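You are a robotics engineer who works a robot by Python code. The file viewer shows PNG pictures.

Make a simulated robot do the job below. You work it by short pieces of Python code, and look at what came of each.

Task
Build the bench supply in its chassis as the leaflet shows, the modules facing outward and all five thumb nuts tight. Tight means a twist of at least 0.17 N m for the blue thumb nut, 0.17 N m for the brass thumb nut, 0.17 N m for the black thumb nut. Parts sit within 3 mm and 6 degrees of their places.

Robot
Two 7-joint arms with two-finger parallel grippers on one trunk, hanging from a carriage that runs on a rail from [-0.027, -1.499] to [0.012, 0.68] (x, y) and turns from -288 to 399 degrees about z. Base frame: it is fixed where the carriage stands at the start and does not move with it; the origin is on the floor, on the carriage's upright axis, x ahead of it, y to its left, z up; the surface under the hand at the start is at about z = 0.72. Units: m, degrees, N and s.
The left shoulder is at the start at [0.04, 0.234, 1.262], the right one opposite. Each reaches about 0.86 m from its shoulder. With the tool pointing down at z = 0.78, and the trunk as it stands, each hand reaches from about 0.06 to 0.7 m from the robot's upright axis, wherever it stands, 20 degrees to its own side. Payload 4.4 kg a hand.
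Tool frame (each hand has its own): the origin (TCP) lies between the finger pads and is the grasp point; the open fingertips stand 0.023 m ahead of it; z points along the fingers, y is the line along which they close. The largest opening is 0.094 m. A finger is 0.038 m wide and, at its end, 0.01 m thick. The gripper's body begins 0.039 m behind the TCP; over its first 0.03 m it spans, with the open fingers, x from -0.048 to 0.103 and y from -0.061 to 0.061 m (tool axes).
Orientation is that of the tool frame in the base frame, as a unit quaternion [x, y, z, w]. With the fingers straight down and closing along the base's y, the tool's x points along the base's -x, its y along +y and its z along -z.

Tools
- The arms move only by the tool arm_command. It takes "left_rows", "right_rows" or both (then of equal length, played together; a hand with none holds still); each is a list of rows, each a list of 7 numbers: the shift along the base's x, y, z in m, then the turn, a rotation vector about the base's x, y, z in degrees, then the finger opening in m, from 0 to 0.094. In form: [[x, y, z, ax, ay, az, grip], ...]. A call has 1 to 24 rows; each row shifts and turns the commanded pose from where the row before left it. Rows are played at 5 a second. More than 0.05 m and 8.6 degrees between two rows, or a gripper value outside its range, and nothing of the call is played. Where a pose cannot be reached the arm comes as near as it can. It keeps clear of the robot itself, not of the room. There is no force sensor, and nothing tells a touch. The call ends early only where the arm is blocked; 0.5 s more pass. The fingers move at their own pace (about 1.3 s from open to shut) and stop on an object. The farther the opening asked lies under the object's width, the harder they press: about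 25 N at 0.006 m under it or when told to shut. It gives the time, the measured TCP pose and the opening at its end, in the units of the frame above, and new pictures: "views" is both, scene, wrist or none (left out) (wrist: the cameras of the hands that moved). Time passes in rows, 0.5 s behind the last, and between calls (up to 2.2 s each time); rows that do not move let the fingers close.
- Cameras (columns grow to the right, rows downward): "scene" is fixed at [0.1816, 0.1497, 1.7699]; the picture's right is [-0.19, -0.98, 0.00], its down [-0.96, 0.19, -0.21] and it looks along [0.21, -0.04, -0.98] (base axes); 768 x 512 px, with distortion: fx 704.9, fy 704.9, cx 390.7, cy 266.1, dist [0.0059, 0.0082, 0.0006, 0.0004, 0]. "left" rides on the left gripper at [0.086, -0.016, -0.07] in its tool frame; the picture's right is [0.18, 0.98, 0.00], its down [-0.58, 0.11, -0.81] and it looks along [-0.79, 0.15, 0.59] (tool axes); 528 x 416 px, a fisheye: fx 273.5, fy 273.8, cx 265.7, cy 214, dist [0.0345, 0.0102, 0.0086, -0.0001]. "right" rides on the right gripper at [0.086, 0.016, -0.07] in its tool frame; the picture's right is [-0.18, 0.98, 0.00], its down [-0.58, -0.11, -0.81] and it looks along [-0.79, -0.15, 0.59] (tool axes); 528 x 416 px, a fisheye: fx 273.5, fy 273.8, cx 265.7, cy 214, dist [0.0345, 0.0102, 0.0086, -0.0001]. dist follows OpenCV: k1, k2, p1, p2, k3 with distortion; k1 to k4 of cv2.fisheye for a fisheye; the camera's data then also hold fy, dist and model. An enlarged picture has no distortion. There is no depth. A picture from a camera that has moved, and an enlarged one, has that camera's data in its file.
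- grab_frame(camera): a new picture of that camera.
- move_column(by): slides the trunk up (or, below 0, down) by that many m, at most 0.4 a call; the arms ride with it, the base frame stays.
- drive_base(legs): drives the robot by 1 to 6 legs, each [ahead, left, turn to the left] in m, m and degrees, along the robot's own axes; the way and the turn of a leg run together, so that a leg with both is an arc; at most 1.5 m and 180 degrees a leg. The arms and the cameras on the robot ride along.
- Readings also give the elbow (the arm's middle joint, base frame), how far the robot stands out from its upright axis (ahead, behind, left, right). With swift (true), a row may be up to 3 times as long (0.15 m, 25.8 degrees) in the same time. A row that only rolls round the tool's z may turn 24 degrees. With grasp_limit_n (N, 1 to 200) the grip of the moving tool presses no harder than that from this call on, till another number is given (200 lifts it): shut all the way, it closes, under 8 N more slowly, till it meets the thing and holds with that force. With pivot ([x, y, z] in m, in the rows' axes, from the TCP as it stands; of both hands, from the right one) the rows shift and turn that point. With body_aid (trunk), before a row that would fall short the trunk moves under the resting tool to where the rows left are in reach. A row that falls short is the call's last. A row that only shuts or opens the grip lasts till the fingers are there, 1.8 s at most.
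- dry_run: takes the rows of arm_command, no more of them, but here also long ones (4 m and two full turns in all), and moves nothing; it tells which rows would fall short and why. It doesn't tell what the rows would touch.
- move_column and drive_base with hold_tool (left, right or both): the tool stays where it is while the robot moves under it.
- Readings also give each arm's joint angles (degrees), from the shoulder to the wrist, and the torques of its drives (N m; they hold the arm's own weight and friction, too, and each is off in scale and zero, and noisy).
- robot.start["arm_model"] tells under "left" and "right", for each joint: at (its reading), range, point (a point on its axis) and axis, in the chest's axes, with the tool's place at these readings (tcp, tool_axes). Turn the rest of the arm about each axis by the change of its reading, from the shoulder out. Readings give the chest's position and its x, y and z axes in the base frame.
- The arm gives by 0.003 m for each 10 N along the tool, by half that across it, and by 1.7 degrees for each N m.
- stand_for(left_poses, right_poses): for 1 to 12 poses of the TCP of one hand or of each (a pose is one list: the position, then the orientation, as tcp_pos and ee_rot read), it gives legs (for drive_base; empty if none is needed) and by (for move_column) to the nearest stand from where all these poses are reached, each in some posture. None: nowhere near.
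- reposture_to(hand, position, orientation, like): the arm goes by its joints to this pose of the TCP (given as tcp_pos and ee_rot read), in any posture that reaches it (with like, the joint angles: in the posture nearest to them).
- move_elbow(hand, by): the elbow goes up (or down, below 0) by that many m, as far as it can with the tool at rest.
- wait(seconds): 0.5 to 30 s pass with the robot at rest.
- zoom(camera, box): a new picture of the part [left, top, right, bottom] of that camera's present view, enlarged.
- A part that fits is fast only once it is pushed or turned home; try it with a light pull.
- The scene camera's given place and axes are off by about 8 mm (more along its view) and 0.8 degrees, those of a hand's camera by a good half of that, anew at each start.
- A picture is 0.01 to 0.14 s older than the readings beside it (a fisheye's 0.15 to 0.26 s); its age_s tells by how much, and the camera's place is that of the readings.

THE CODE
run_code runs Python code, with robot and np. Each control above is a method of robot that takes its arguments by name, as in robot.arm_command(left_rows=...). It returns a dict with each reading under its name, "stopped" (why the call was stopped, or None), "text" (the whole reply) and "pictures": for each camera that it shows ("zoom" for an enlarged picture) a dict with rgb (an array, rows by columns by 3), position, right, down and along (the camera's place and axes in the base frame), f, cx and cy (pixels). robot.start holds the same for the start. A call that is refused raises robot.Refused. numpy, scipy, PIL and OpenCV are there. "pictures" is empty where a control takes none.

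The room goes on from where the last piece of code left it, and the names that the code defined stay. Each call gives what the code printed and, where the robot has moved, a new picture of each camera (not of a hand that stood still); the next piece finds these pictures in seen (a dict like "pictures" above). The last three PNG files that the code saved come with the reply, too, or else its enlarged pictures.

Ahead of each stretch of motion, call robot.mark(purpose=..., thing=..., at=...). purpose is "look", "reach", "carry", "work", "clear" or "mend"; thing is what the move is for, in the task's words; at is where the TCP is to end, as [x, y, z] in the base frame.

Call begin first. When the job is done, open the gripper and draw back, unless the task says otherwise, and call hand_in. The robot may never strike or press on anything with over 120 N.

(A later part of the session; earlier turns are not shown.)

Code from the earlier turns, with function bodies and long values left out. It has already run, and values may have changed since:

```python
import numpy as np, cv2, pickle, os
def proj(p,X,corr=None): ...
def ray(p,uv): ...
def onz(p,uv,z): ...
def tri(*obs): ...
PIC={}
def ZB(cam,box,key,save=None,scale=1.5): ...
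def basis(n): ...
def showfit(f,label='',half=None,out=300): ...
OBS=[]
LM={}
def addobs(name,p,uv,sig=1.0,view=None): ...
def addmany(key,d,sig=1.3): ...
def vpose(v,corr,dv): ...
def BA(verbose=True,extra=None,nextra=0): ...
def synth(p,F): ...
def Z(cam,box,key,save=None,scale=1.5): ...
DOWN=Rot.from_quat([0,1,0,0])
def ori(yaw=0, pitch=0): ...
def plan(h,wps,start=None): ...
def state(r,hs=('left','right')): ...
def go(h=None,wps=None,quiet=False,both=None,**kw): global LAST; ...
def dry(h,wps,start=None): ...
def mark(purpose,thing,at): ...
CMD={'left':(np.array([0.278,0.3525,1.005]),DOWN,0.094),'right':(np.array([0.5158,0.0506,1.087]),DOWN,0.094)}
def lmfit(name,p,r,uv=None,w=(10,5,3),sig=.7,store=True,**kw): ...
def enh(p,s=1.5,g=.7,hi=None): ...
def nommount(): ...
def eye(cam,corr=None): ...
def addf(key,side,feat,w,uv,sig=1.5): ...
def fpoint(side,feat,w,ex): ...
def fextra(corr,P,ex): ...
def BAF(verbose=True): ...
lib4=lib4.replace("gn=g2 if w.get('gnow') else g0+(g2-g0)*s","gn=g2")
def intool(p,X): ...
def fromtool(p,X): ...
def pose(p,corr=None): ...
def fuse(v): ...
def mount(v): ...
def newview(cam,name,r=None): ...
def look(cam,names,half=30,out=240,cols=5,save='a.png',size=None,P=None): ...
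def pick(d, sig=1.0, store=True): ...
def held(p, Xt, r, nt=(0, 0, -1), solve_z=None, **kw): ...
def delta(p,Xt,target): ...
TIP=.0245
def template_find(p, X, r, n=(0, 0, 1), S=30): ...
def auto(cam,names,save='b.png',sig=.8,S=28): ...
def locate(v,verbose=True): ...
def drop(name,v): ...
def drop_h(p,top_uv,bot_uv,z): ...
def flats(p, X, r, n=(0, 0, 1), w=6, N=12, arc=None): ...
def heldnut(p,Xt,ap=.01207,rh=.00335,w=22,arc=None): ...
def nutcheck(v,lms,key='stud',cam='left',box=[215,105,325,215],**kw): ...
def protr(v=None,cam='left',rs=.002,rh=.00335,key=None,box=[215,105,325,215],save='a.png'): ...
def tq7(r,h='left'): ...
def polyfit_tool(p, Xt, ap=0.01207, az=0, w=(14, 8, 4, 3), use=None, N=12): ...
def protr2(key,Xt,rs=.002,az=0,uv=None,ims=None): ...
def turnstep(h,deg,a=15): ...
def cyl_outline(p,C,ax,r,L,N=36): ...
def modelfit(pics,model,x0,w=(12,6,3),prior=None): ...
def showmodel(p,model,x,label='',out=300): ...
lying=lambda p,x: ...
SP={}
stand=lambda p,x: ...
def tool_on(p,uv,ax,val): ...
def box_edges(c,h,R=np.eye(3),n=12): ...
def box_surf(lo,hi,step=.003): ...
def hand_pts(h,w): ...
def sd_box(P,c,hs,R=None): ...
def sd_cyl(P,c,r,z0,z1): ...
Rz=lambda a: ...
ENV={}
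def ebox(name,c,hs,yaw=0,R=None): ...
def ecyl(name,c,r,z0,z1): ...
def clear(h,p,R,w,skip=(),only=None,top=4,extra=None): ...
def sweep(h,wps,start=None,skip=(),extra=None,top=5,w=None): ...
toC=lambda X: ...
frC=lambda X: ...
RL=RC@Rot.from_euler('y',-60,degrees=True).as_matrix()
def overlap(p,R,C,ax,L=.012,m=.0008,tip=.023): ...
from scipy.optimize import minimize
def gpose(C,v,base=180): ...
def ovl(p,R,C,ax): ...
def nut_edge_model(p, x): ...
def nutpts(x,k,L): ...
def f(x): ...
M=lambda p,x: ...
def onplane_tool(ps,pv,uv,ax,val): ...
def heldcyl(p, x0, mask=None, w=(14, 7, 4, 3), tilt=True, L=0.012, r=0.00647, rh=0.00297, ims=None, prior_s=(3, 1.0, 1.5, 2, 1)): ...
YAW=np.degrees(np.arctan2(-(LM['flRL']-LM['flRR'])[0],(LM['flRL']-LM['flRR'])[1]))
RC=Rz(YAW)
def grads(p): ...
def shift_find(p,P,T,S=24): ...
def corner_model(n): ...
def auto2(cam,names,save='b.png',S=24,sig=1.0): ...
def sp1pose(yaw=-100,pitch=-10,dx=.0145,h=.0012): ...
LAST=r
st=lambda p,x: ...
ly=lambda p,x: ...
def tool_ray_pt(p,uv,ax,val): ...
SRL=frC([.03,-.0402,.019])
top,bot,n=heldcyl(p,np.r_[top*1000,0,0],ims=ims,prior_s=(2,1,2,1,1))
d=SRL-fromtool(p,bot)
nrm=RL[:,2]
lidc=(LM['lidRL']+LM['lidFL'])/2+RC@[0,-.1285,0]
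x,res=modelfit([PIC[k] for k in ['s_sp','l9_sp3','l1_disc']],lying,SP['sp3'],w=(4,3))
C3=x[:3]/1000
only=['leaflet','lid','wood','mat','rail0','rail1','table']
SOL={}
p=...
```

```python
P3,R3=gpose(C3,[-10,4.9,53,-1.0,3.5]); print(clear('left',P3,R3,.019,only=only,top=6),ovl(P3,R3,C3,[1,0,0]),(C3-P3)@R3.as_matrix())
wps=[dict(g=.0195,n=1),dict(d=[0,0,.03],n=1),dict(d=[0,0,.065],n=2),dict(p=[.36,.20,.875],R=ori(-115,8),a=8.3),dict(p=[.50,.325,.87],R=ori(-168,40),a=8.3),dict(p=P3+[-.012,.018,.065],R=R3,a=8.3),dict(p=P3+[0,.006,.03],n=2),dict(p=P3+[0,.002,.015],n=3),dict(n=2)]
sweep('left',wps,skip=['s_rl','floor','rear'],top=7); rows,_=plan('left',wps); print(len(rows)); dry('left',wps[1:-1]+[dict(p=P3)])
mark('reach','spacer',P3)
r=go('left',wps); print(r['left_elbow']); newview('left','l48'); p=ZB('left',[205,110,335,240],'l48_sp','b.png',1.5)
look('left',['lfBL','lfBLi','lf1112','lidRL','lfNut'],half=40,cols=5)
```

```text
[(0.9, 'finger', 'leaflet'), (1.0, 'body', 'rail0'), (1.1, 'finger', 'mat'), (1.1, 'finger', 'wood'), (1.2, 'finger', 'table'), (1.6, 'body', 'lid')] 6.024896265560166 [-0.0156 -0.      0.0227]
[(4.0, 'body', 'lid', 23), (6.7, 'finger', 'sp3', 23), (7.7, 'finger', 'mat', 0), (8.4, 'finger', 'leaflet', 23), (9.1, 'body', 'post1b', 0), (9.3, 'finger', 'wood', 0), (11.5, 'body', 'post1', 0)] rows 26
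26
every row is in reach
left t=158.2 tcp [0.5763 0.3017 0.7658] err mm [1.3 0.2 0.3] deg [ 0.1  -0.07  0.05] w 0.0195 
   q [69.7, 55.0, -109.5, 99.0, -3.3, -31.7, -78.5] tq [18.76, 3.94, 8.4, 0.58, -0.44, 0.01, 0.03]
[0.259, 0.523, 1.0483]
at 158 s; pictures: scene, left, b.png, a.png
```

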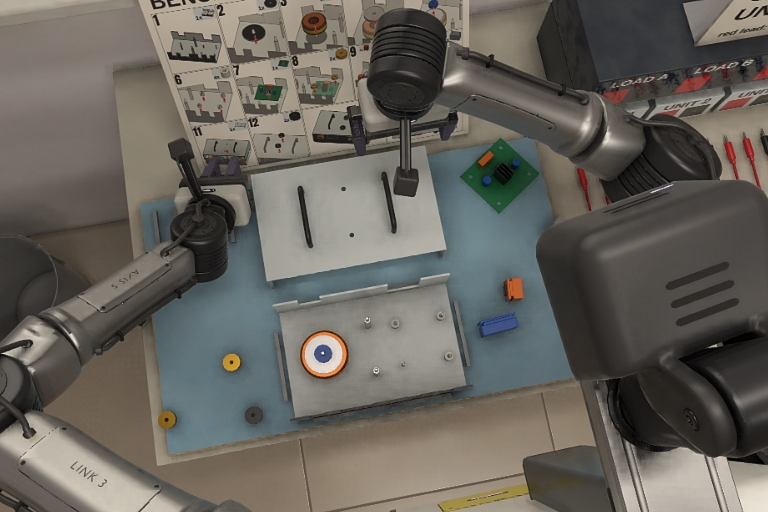

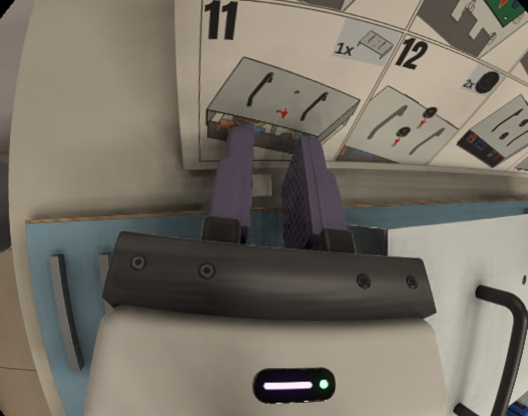

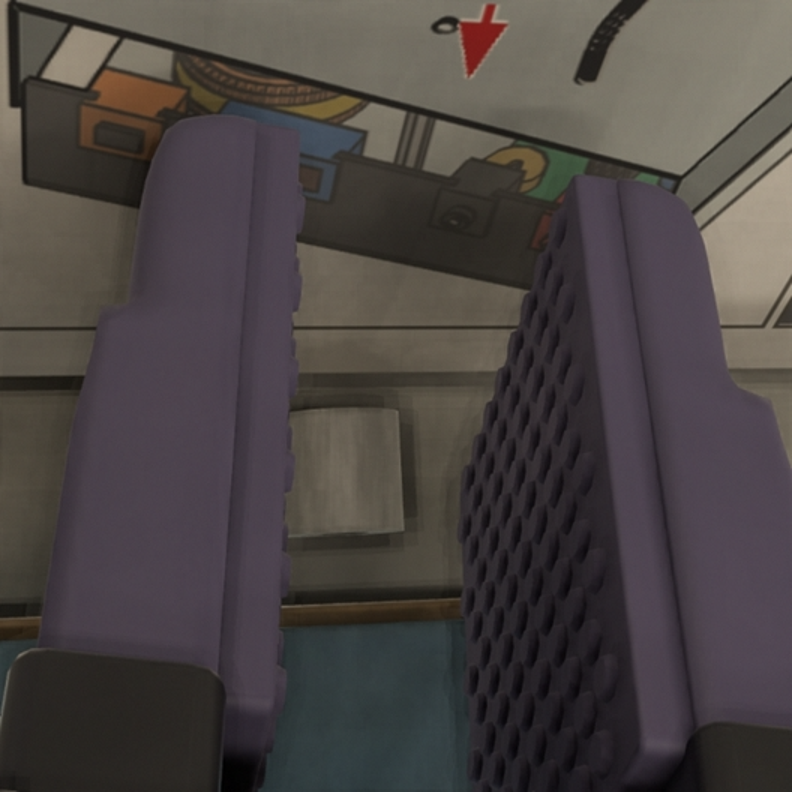

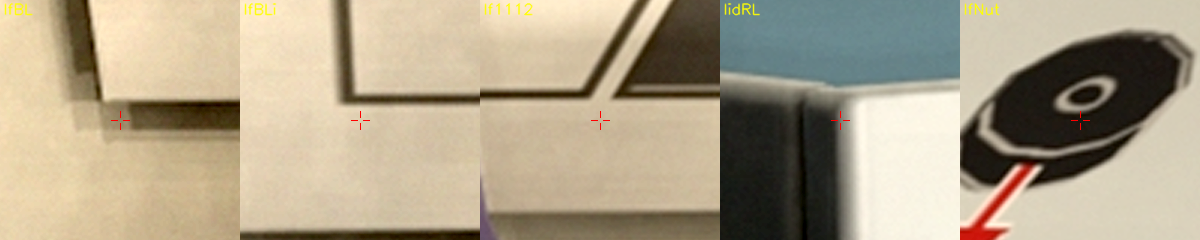

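```python
pick({'lfBL':(103,100),'lfBLi':(346,99),'lf1112':(602,95),'lidRL':(851,93),'lfNut':(1086,94)},1.2)
locate('l48'); a=np.radians(SP['sp3'][3]); ax=np.array([np.cos(a),np.sin(a),0]); sdn=np.array([ax[1],-ax[0],0])
E=onz(p,[(398,410),(403,531)],C3[2]); print('spacer centre seen',E.mean(0)-sdn*.0065,C3,np.linalg.norm(E[0]-E[1]))
T=fromtool(p,[0,0,0]); d=P3-T; print('to go',d,'track',T-CMD['left'][0])
```

```text
locate l48 [-0.6182 -0.2915 -0.7445] [-0.0306  0.0123  0.0635] res [0.8 0.6 0.6 0.7 0.4]
spacer centre seen [0.5839 0.2956 0.7246] [0.5836 0.2958 0.7246] 0.012377796960808752
to go [-0.0004 -0.0014 -0.0148] track [ 0.0004 -0.0006 -0.0002]
at 158 s; pictures: none, as the robot has not moved
```

```python
r=go('left',[dict(d=[-.0003,-.0012,-.006],n=2),dict(d=[0,0,-.0088],n=4),dict(n=1),dict(g=.005,n=1)])
newview('left','l49'); p=ZB('left',[215,120,325,230],'l49_sp','a.png',1.4)
```

```text
left t=160.5 tcp [0.5755 0.2997 0.7502] err mm [ 0.8 -0.6 -0.5] deg [0.1  0.03 0.04] w 0.0112 
   q [67.4, 54.1, -108.5, 97.2, -5.4, -31.2, -77.1] tq [18.84, 5.29, 7.74, 0.61, -0.32, -0.11, -0.01]
at 161 s; pictures: scene, left, a.png
```

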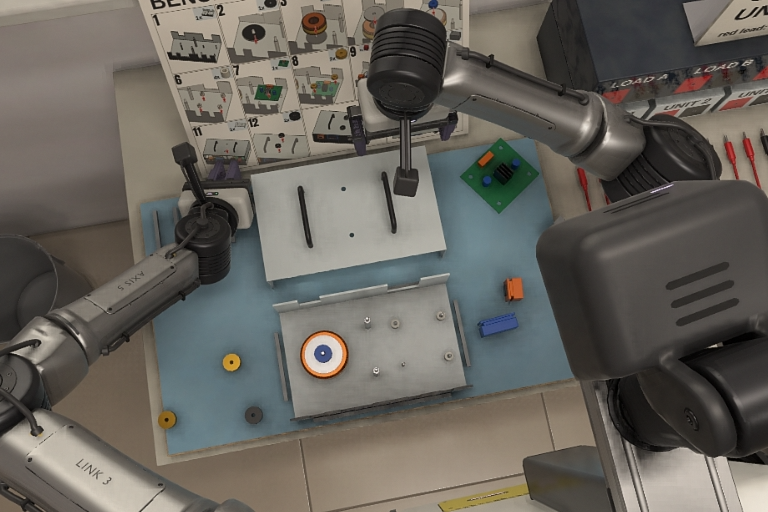

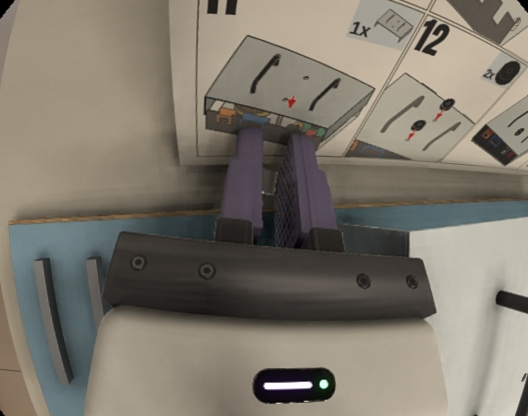

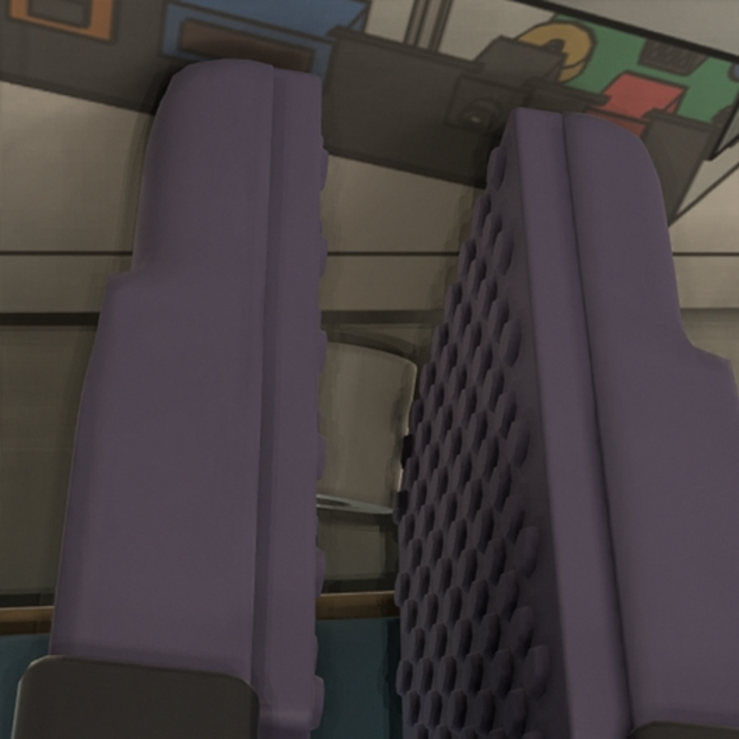

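```python
del ENV['sp3']; ZM=.7306
A=tool_on(p,[(417,366),(395,511)],1,.0062); print('contact line in tool',A,np.linalg.norm(A[0]-A[1]))
cT=np.array([-.0145,0,.0222]); Rd=ori(-95,-8); SD=np.array([.44,.345,ZM+.0084+.001]); Pd=SD-Rd.apply(cT)
wps=[dict(d=[0,.002,.012],n=3),dict(d=[-.006,.012,.022],n=2),dict(d=[-.025,.025,.012],R=ori(-180,46),n=2),dict(p=Pd+[.015,.005,.04],R=ori(-107,1),a=8.3),dict(p=Pd+[0,0,.015],R=Rd,n=2),dict(p=Pd,n=3),dict(n=1),dict(g=.021,n=1)]
sweep('left',wps,w=.015,top=7); rows,_=plan('left',wps); print(len(rows),robot.dry_run(left_rows=rows[:24])['text'])
mark('carry','spacer',Pd)
r=go('left',wps); newview('left','l50'); p=ZB('left',[215,115,325,225],'l50_sp','a.png',1.3)
```

```text
contact line in tool [[-0.0086  0.0062  0.025 ]
 [-0.0177  0.0062  0.0172]] 0.011908016539008057
[(2.6, 'finger', 'leaflet', 0), (2.6, 'finger', 'mat', 0), (2.7, 'finger', 'wood', 0), (2.8, 'body', 'lid', 0), (3.3, 'body', 'rail0', 0), (3.6, 'finger', 'table', 0), (5.3, 'body', 'rail1', 0)] rows 25
25 every row is in reach
left t=166.2 tcp [0.4429 0.3614 0.7612] err mm [ 1.4 -1.   1.2] deg [ 0.05  0.13 -0.13] w 0.0205 
   q [75.5, 64.2, -108.3, 103.4, 82.6, -56.6, -55.0] tq [17.06, 4.07, 7.82, 0.46, 0.08, 0.12, 0.03]
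at 166 s; pictures: scene, left, a.png
```

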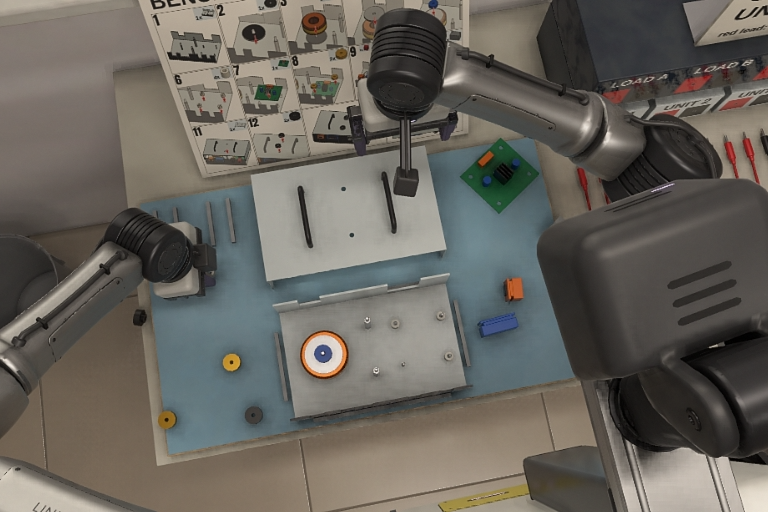

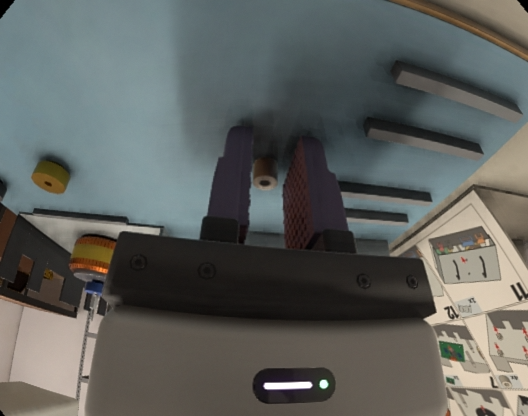

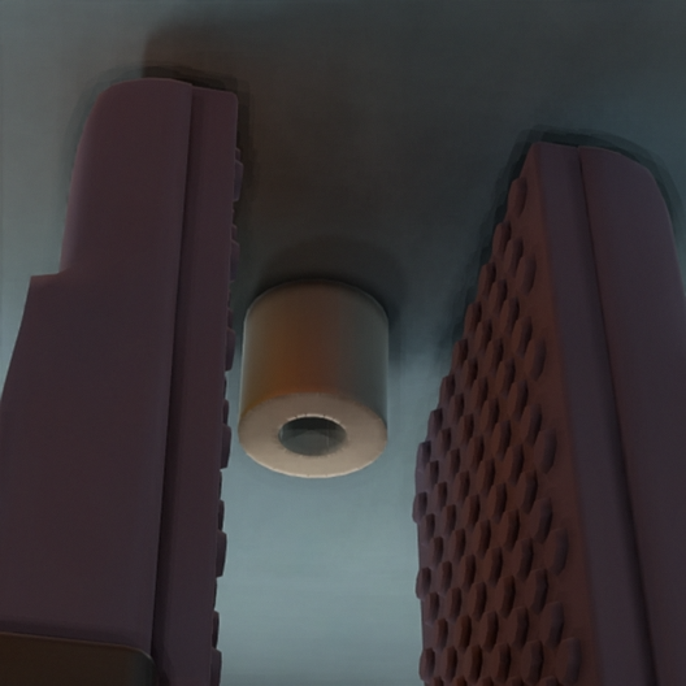

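```python
x,res=modelfit([p],st,onz(p,(313,436),ZM+.012)*1000-[0,0,6],w=(10,6,3)); print(x,res); Cs=x/1000
T=fromtool(p,[0,0,0]); trk=T-CMD['left'][0]; print('track',trk)
Rg=ori(-92,0); Pg=Cs-Rg.apply([0.001,0,.0212])-trk*.7; print(Pg)
assert abs(Cs[2]-ZM-.006)<.0025
r=go('left',[dict(p=Pg,R=Rg,n=3),dict(n=1),dict(g=.005,n=1)])
newview('left','l51'); p=ZB('left',[220,110,320,210],'l51_sp',None,1.3)
ims=[]; top,bot,n=heldcyl(p,[1,0,15,0,0],ims=ims,w=(24,12,6,3),prior_s=(3,1,3,1,1))
assert .0105<LAST['left_width']<.0135
SFL=frC([-.0299,-.0402,.0257]); Pp=SFL-Rg.apply(bot); print(clear('left',Pp-[0,0,.0235],Rg,.021,skip=['s_fl']))
wps=[dict(d=[0,0,.015],n=1),dict(p=[.425,.325,.82],n=2),dict(p=[.38,.27,.862],n=2),dict(p=Pp+[.01,.025,.082],n=5),dict(p=Pp+[0,0,.064],n=2),dict(p=Pp+[0,0,.022],n=3),dict(p=Pp+[0,0,.008],n=2),dict(n=1)]
ld=box_surf(bot-[.007,.007,.012],bot+[.007,.007,.001]); sweep('left',wps,w=.013,extra=ld,skip=['mat','wood'])
mark('carry','spacer',Pp-[0,0,.0235])
r=go('left',wps); newview('left','l52'); p=ZB('left',[220,100,320,200],'l52_sp','b.png',1.3)
top,bot,n=heldcyl(p,np.r_[top*1000,0,0],prior_s=(2,1,2,1,1))
look('left',['post1','post2','s_rl','bkLi' if 0 else 'bkRi','gnLi','flRR','flFR','rdLi'],half=40,cols=4)
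```

```text
[441.9443 346.6089 737.3257] 0.18931957075773256
track [ 0.0015 -0.0009  0.0012]
[0.4408 0.3462 0.7577]
left t=167.9 tcp [0.4413 0.3487 0.7593] err mm [0.5 2.5 1.6] deg [-0.16  0.    0.06] w 0.0115 
   q [76.2, 61.1, -109.6, 106.4, 73.1, -61.8, -41.3] tq [16.8, 3.54, 8.01, 0.82, 0.04, 0.12, -0.03]
spacer top [ 0.24  0.09 15.88] tilt [0.3 0.2] bottom [ 0.3   0.04 27.88] res 0.13
[(6.4, 'finger', 'floor'), (6.6, 'body', 'front'), (8.6, 'finger', 'mat'), (8.7, 'body', 'post2b')]
[(7.5, 'load', 's_fl', 16), (12.9, 'finger', 's_fl', 16), (15.6, 'finger', 'post2b', 14), (17.5, 'finger', 'post2', 16), (18.1, 'load', 'table', 0)] rows 18
left t=170.5 tcp [0.2769 0.1354 0.8677] err mm [24.8 40.  73.5] deg [-0.16  0.33 -0.03] w 0.0115 
   q [79.7, 40.1, -105.6, 143.8, 67.5, -83.5, 14.1] tq [16.65, 1.85, 6.38, 1.47, 0.02, 0.07, -0.06]
spacer top [-0.82  0.34 16.98] tilt [-0.3  0.2] bottom [-0.88  0.29 28.98] res 0.24
at 171 s; pictures: scene, left, b.png, a.png
```

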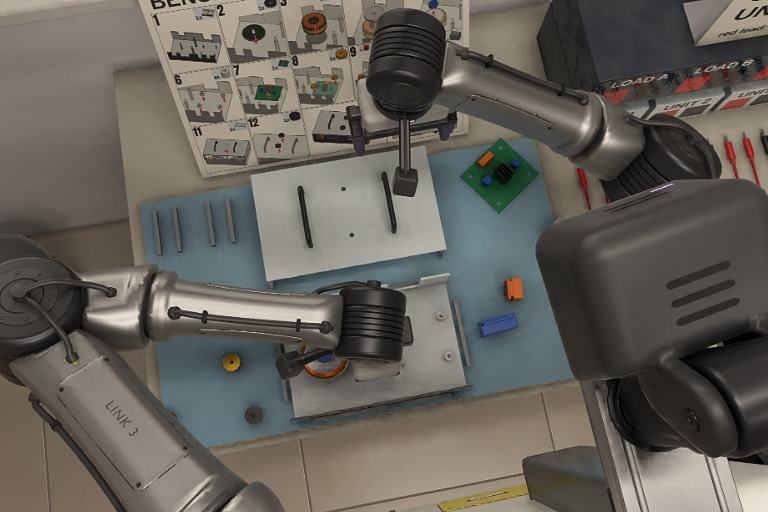

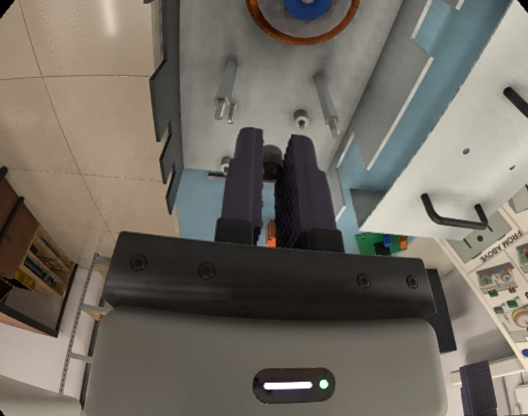

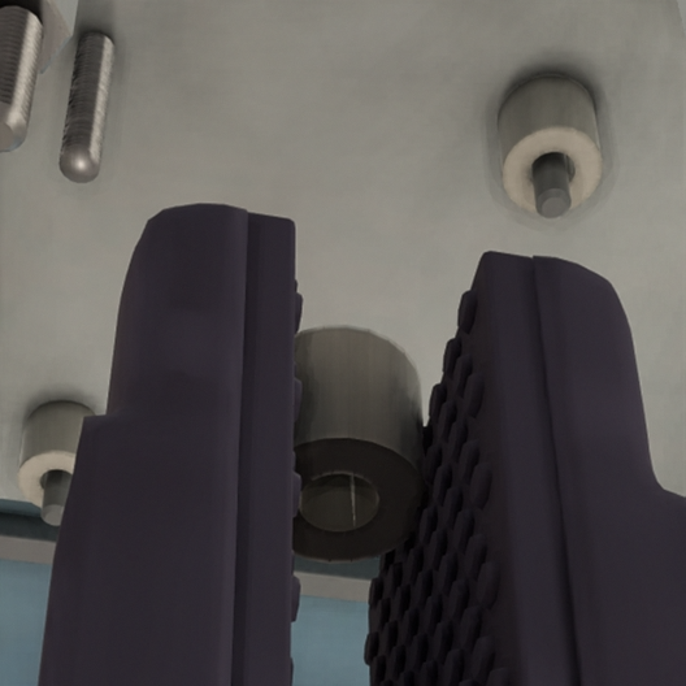

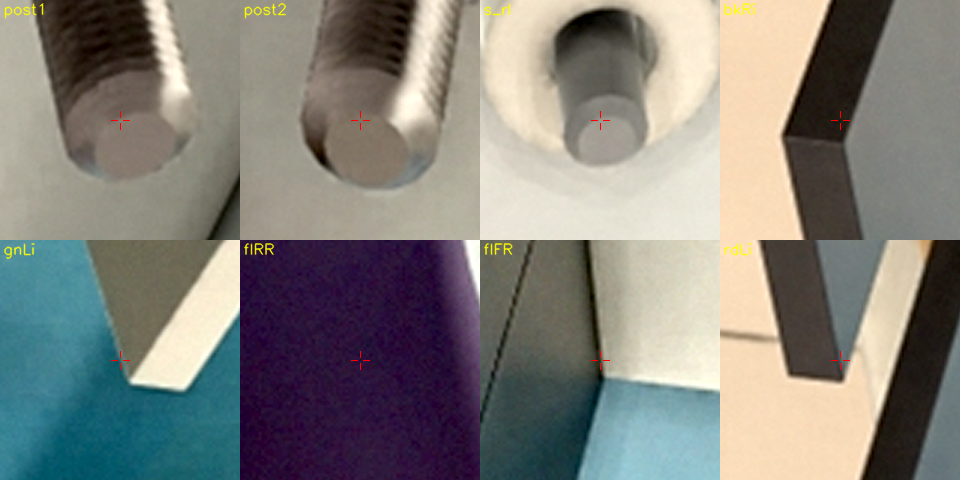

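```python
print(LAST['text'][:420]); print([k for k in LAST.keys()])
lib4=lib4.replace("if r['stopped']:","if r['stopped'] or 'short' in r['text']:"); exec(lib4[lib4.index('def go('):lib4.index('def dry(')]); open('lib4.py','w').write(lib4)
r=robot.move_column(by=.12,hold_tool='left'); LAST=r; print({k:r[k] for k in ('left_tcp_pos','right_tcp_pos','chest position','left_joint angles','stopped')})
CMD['right']=(np.array([.516,.0508,1.087]),DOWN,.094); CMD['left']=(np.array(r['left_tcp_pos']),Rg,.005)
wps=[dict(p=Pp+[.004,.008,.072],n=2),dict(p=Pp+[0,0,.05],n=2),dict(p=Pp+[0,0,.022],n=2),dict(p=Pp+[0,0,.008],n=2),dict(n=1)]
sweep('left',wps,w=.013,extra=ld); r=go('left',wps); newview('left','l53'); p=ZB('left',[220,100,320,200],'l53_sp','b.png',1.3)
top,bot,n=heldcyl(p,[.2,.1,15.9,0,0],prior_s=(1,1,1,1,1))
look('left',['post1','post2','s_rl','bkRi','gnLi','flRR','flFR','rdLi'],half=40,cols=4)
```

```text
time: 170.5
left_tcp_pos: [0.2769, 0.1354, 0.8677]
left_ee_rot: [0.719, 0.694, -0.003, -0.001]
left_width: 0.0115
left_joint angles: [79.7, 40.1, -105.6, 143.8, 67.5, -83.5, 14.1]
left_joint torques: [16.65, 1.85, 6.38, 1.47, 0.02, 0.07, -0.06]
left_elbow: [0.3376, 0.4537, 1.0772]
left hand out of reach, approached as far as the arm can: row 10 (row 10: joint 4 at its end (1 is at the shoulder); short by 0.02 m and 0
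['stopped', 'text', 'time', 'left_tcp_pos', 'left_ee_rot', 'left_width', 'left_joint angles', 'left_joint torques', 'left_elbow', 'left hand out of reach, approached as far as the arm can', 'right_tcp_pos', 'right_ee_rot', 'right_width', 'right_joint angles', 'right_joint torques', 'right_elbow', "left joints allow a turn about the tool's z of", 'trunk travel left (down, up)', 'robot x, y, heading', 'stands out', 'chest position', 'chest axes', 'pictures']
{'left_tcp_pos': [0.276, 0.1344, 0.8683], 'right_tcp_pos': [0.5163, 0.0518, 1.0864], 'chest position': [-0.0003, 0.0006, 1.263], 'left_joint angles': [67.1, 38.1, -114.4, 131.6, 50.0, -75.7, 10.7], 'stopped': None}
[(7.5, 'load', 's_fl', 7), (12.9, 'finger', 's_fl', 7), (15.6, 'finger', 'post2b', 5), (17.5, 'finger', 'post2', 7), (24.7, 'body', 'post2', 7)] rows 9
left t=174.9 tcp [0.253  0.0945 0.7933] err mm [ 0.9 -0.9 -0.9] deg [-0.16  0.33 -0.03] w 0.0115 
   q [57.4, 29.7, -116.3, 121.3, 41.9, -73.6, 14.0] tq [15.46, 1.96, 5.94, 4.19, 0.09, 0.13, -0.02]
spacer top [ 0.62  0.01 15.52] tilt [0.8 0.4] bottom [ 0.78 -0.06 27.52] res 0.29
at 175 s; pictures: scene, right, left, b.png, a.png
```

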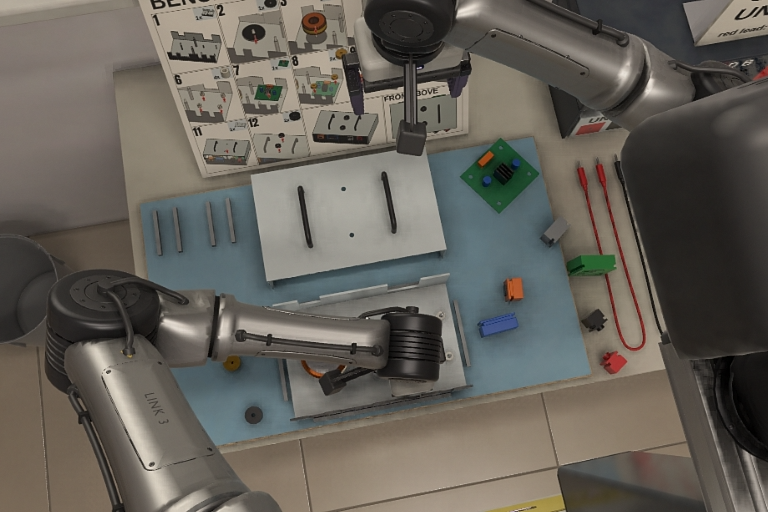

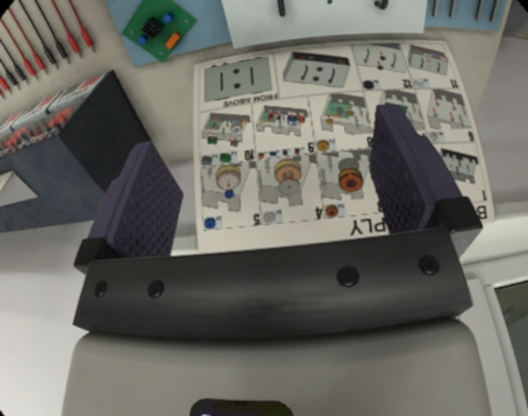

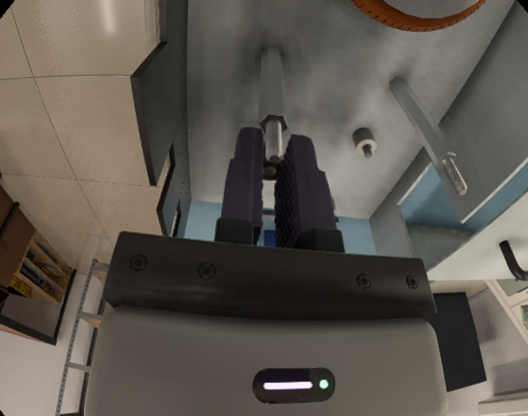

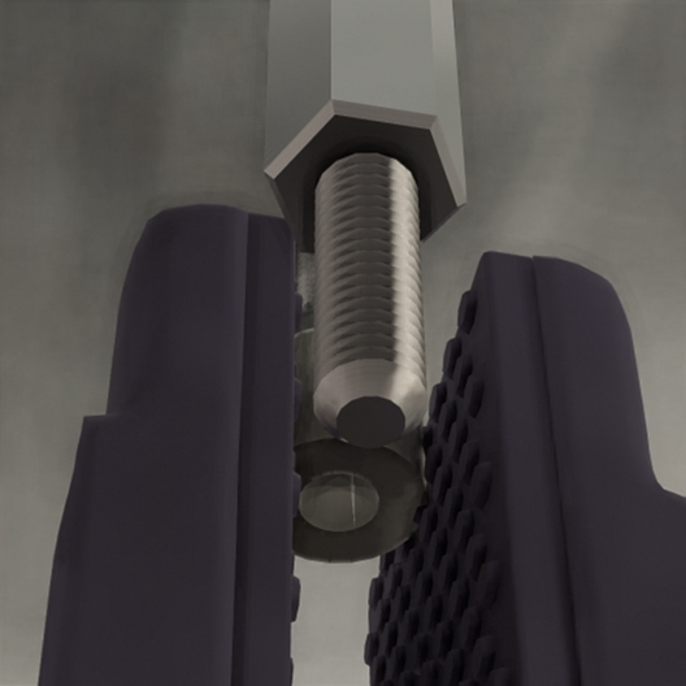

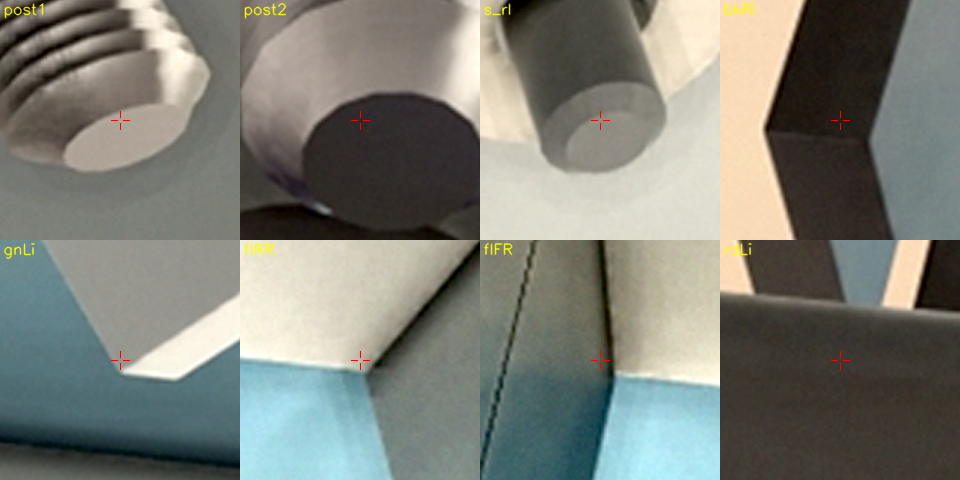

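```python
pick({'post1':(127,138),'post2':(395,161),'s_rl':(606,140),'bkRi':(869,140),'gnLi':(122,374),'flRR':(368,371),'flFR':(613,376)},1.2)
locate('l53'); bot=np.array([.0004,0,.0278]); d=SFL-fromtool(p,bot); print('d',d)
assert np.abs(d[:2]).max()<.002
r=go('left',[dict(d=[d[0],d[1],d[2]+.003],n=2),dict(d=[0,0,-.008],n=3),dict(d=[0,0,-.019],n=4),dict(n=1)])
newview('left','l54'); ZB('left',[220,100,320,200],'l54_sp','b.png',1.0)
ZB('scene',[440,130,568,215],'s_pcb2','a.png',1.5)
```

```text
locate l53 [-0.6321  0.5751 -0.1089] [ 0.0493 -0.0072  0.0124] res [0.4 0.3 0.7 0.6 0.4 0.3 0.6]
d [-0.0007 -0.0001 -0.0064]
left t=177.0 tcp [0.2511 0.0953 0.7633] err mm [-0.3  0.  -0.5] deg [-0.16  0.33 -0.03] w 0.0115 
   q [55.5, 28.6, -117.9, 116.9, 39.9, -70.4, 13.5] tq [14.93, 1.71, 5.53, 3.89, -0.04, 0.1, -0.02]
at 177 s; pictures: scene, left, b.png, a.png
```

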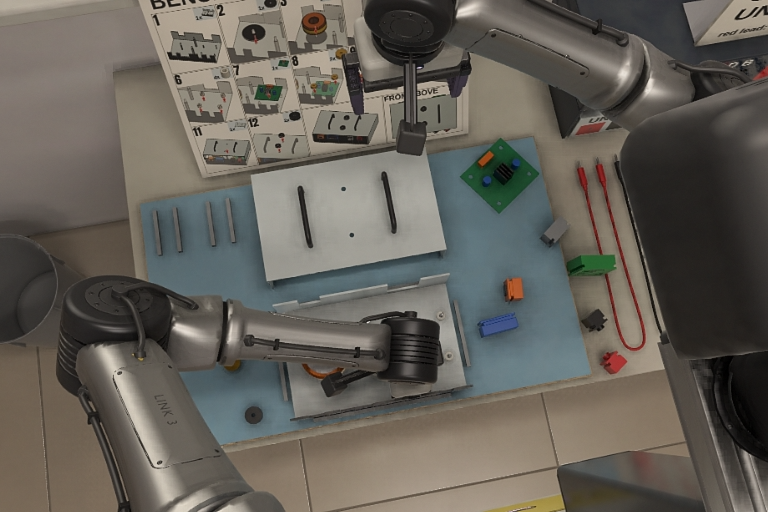

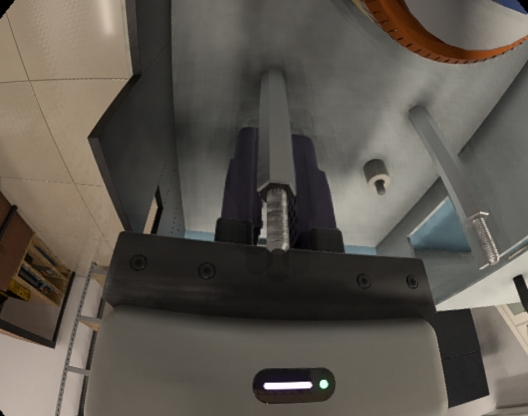

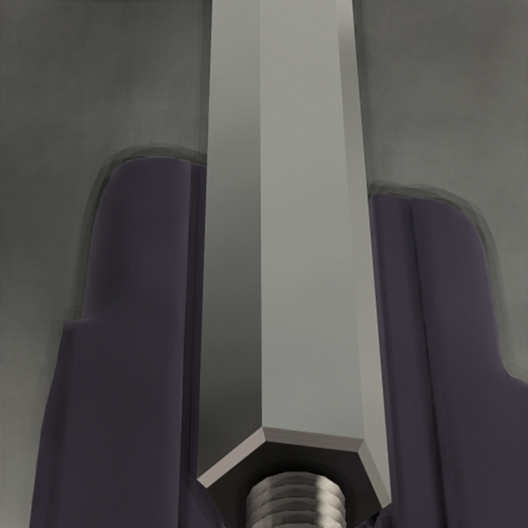

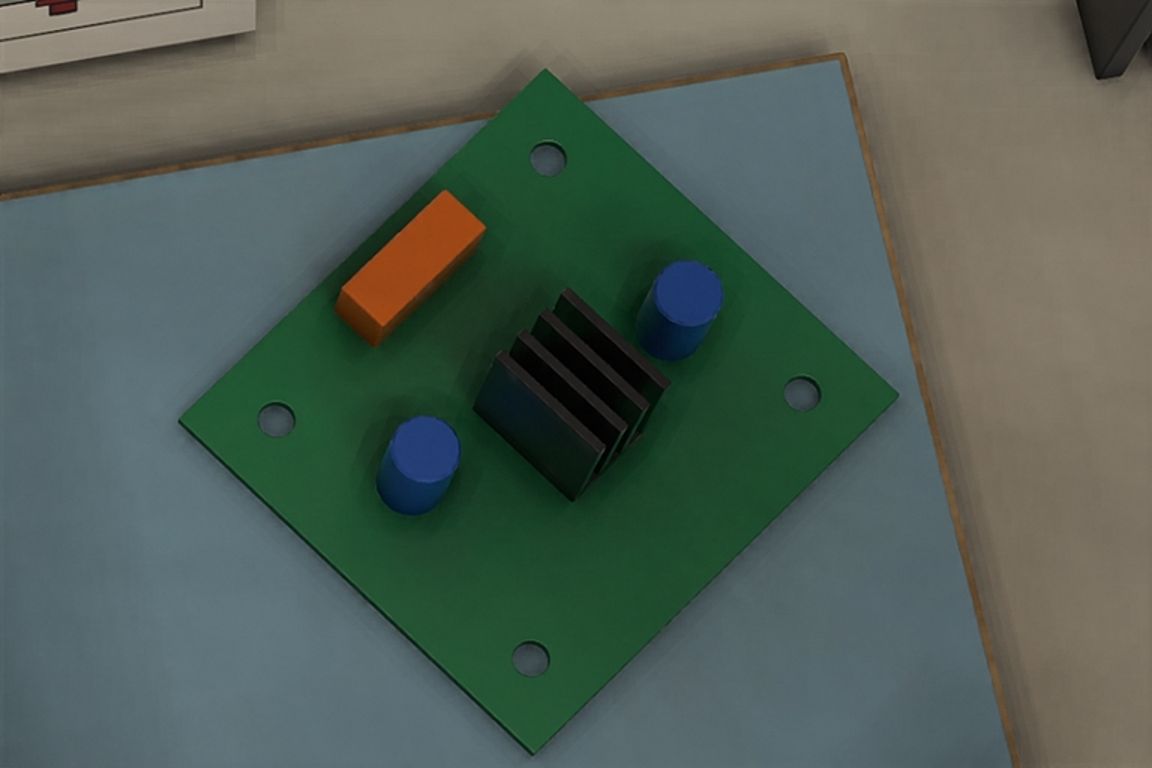

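```python
p=PIC['s_pcb2']; zb=np.mean([LM[k][2] for k in('hRL','hRR','hFR','hFL')]); H={k:onz(p,uv,zb) for k,uv in dict(hRL=(276.5,419),hRR=(548,158.5),hFR=(802,393),hFL=(531,658.5)).items()}
BC=np.mean(list(H.values()),0); v=(H['hRL']+H['hRR']-H['hFL']-H['hFR']); u=(H['hRL']+H['hFL']-H['hRR']-H['hFR']); BY=np.degrees((np.arctan2(v[1],v[0])+np.arctan2(-u[0],u[1]))/2); print(zb,BC,BY)
toB=lambda X:((np.array(X)-BC)@Rz(BY)*1000).round(1)
for k in H: print(k,toB(H[k]))
print('corners',[toB(onz(p,uv,zb)) for uv in[(179,421),(545,69),(899,395),(534,752)]])
def rise(p,bot_uv,top_uv,z):
    A=onz(p,bot_uv,z); o,d=ray(p,top_uv); d=d[0]; s=((A-o)[:2]@d[:2])/(d[:2]@d[:2]); return (o+s*d)[2]-z
hs=rise(p,(574,500),(600,451),zb); print('sink h',hs,rise(p,(474,407),(499,353),zb),tri((p,(600,451)),(PIC['r_pcb'],(346,343))))
print('sink',[toB(onz(p,uv,zb+hs)) for uv in[(499,353),(600,451),(568,289),(671,383)]])
hc=rise(p,(376,346),(383,323),zb); print('conn h',hc,[toB(onz(p,uv,zb+hc)) for uv in[(342,286),(383,323),(446,191),(487,227)]])
for a,b in [((425,450),(497,349)),((688,294),(337,504))]:
    X,e=tri((p,a),(PIC['r_pcb'],b)); print('cap',toB(X),e)
print('cap d',np.linalg.norm(onz(p,(390,450),zb+.018)-onz(p,(460,450),zb+.018)))
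```

```text
0.731755781127642 [ 0.5073 -0.1116  0.7318] 33.144174297754795
hRL [30.1 34.   0. ]
hRR [ 30. -34.   0.]
hFR [-30. -34.   0.]
hFL [-30.  34.   0.]
corners [array([41.5, 46.2,  0. ]), array([ 41.7, -45.6,   0. ]), array([-42. , -45.7,   0. ]), array([-41.7,  45.7,   0. ])]
sink h 0.024990135021910276 0.026436364278679014 (array([ 0.49  , -0.1137,  0.7565]), [0.31, 0.31])
sink [array([ 8. ,  7.6, 25. ]), array([-15.7,   8.1,  25. ]), array([ 7.7, -8.9, 25. ]), array([-15.9,  -9.2,  25. ])]
conn h 0.010746172919320007 [array([37.1, 12.5, 10.7]), array([27.6, 12.4, 10.7]), array([ 36.5, -12.7,  10.7]), array([ 27.1, -12.9,  10.7])]
cap [ 6.1 25.8 16.2] [0.05, 0.05]
cap [ -6.2 -25.8  17.6] [0.03, 0.03]
cap d 0.011813731757544523
at 177 s; pictures: none, as the robot has not moved
```

```python
RB=ori(BY); PB=BC+Rz(BY)@[-.004,0,0]; PB[2]=zb+.019+TIP
Rn=ori(-76.3); PN=np.r_[LM['br1'][:2],.7430+.0142]; print(LM['br1'],PB)
wl=[dict(g=.021,n=1),dict(d=[0,0,.03],n=1),dict(d=[0,0,.06],n=2),dict(p=[.275,.16,.862],n=2,g=.034),dict(p=PN+[0,-.02,.09],R=Rn,n=4),dict(p=PN+[0,0,.05],n=2),dict(p=PN+[0,0,.02],n=2),dict(n=1)]
wr=[dict(p=[.512,-.02,1.0],R=ori(14),g=.026,n=4),dict(p=PB+[0,.008,.11],R=ori(30),n=4),dict(p=PB+[0,0,.05],R=RB,n=3),dict(p=PB+[0,0,.022],n=3),dict(n=1)]
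sweep('left',wl,skip=['s_fl','floor']); sweep('right',wr)
print(robot.dry_run(left_rows=plan('left',wl)[0],right_rows=plan('right',wr)[0])['text'])
mark('reach','circuit board',PB)
r=go(both={'left':wl,'right':wr}); newview('right','r2'); newview('left','l55')
ZB('right',[170,60,370,260],'r2_pcb','a.png',2)
```

```text
[0.3044 0.3355 0.7433] [ 0.5039 -0.1138  0.7753]
[(7.7, 'body', 'front', 0), (9.4, 'body', 'post2b', 0), (9.7, 'finger', 'mat', 0), (10.8, 'body', 'post2', 0), (11.3, 'finger', 'br1', 13)] rows 15
[(43.2, 'finger', 'mat', 13), (44.8, 'finger', 'wood', 13), (55.1, 'finger', 'table', 13), (77.6, 'body', 'lid', 13), (82.9, 'finger', 'leaflet', 13)] rows 15
every row is in reach
left t=180.3 tcp [0.3056 0.3365 0.7767] err mm [ 1.2  1.  -0.5] deg [-0.02  0.16 -0.3 ] w 0.0344 
   q [63.1, 62.8, -119.9, 114.9, 47.8, -50.7, -5.3] tq [12.45, 6.25, 5.5, 2.53, 0.06, 0.1, 0.0]
right t=180.3 tcp [ 0.5045 -0.1122  0.7967] err mm [ 0.6  1.6 -0.6] deg [-0.08 -0.14 -0.01] w 0.0263 
   q [54.0, 25.6, -85.5, 82.7, 58.7, -75.2, 26.7] tq [19.3, 1.67, 6.61, 3.93, 0.01, -0.07, 0.06]
at 180 s; pictures: scene, right, left, a.png
```

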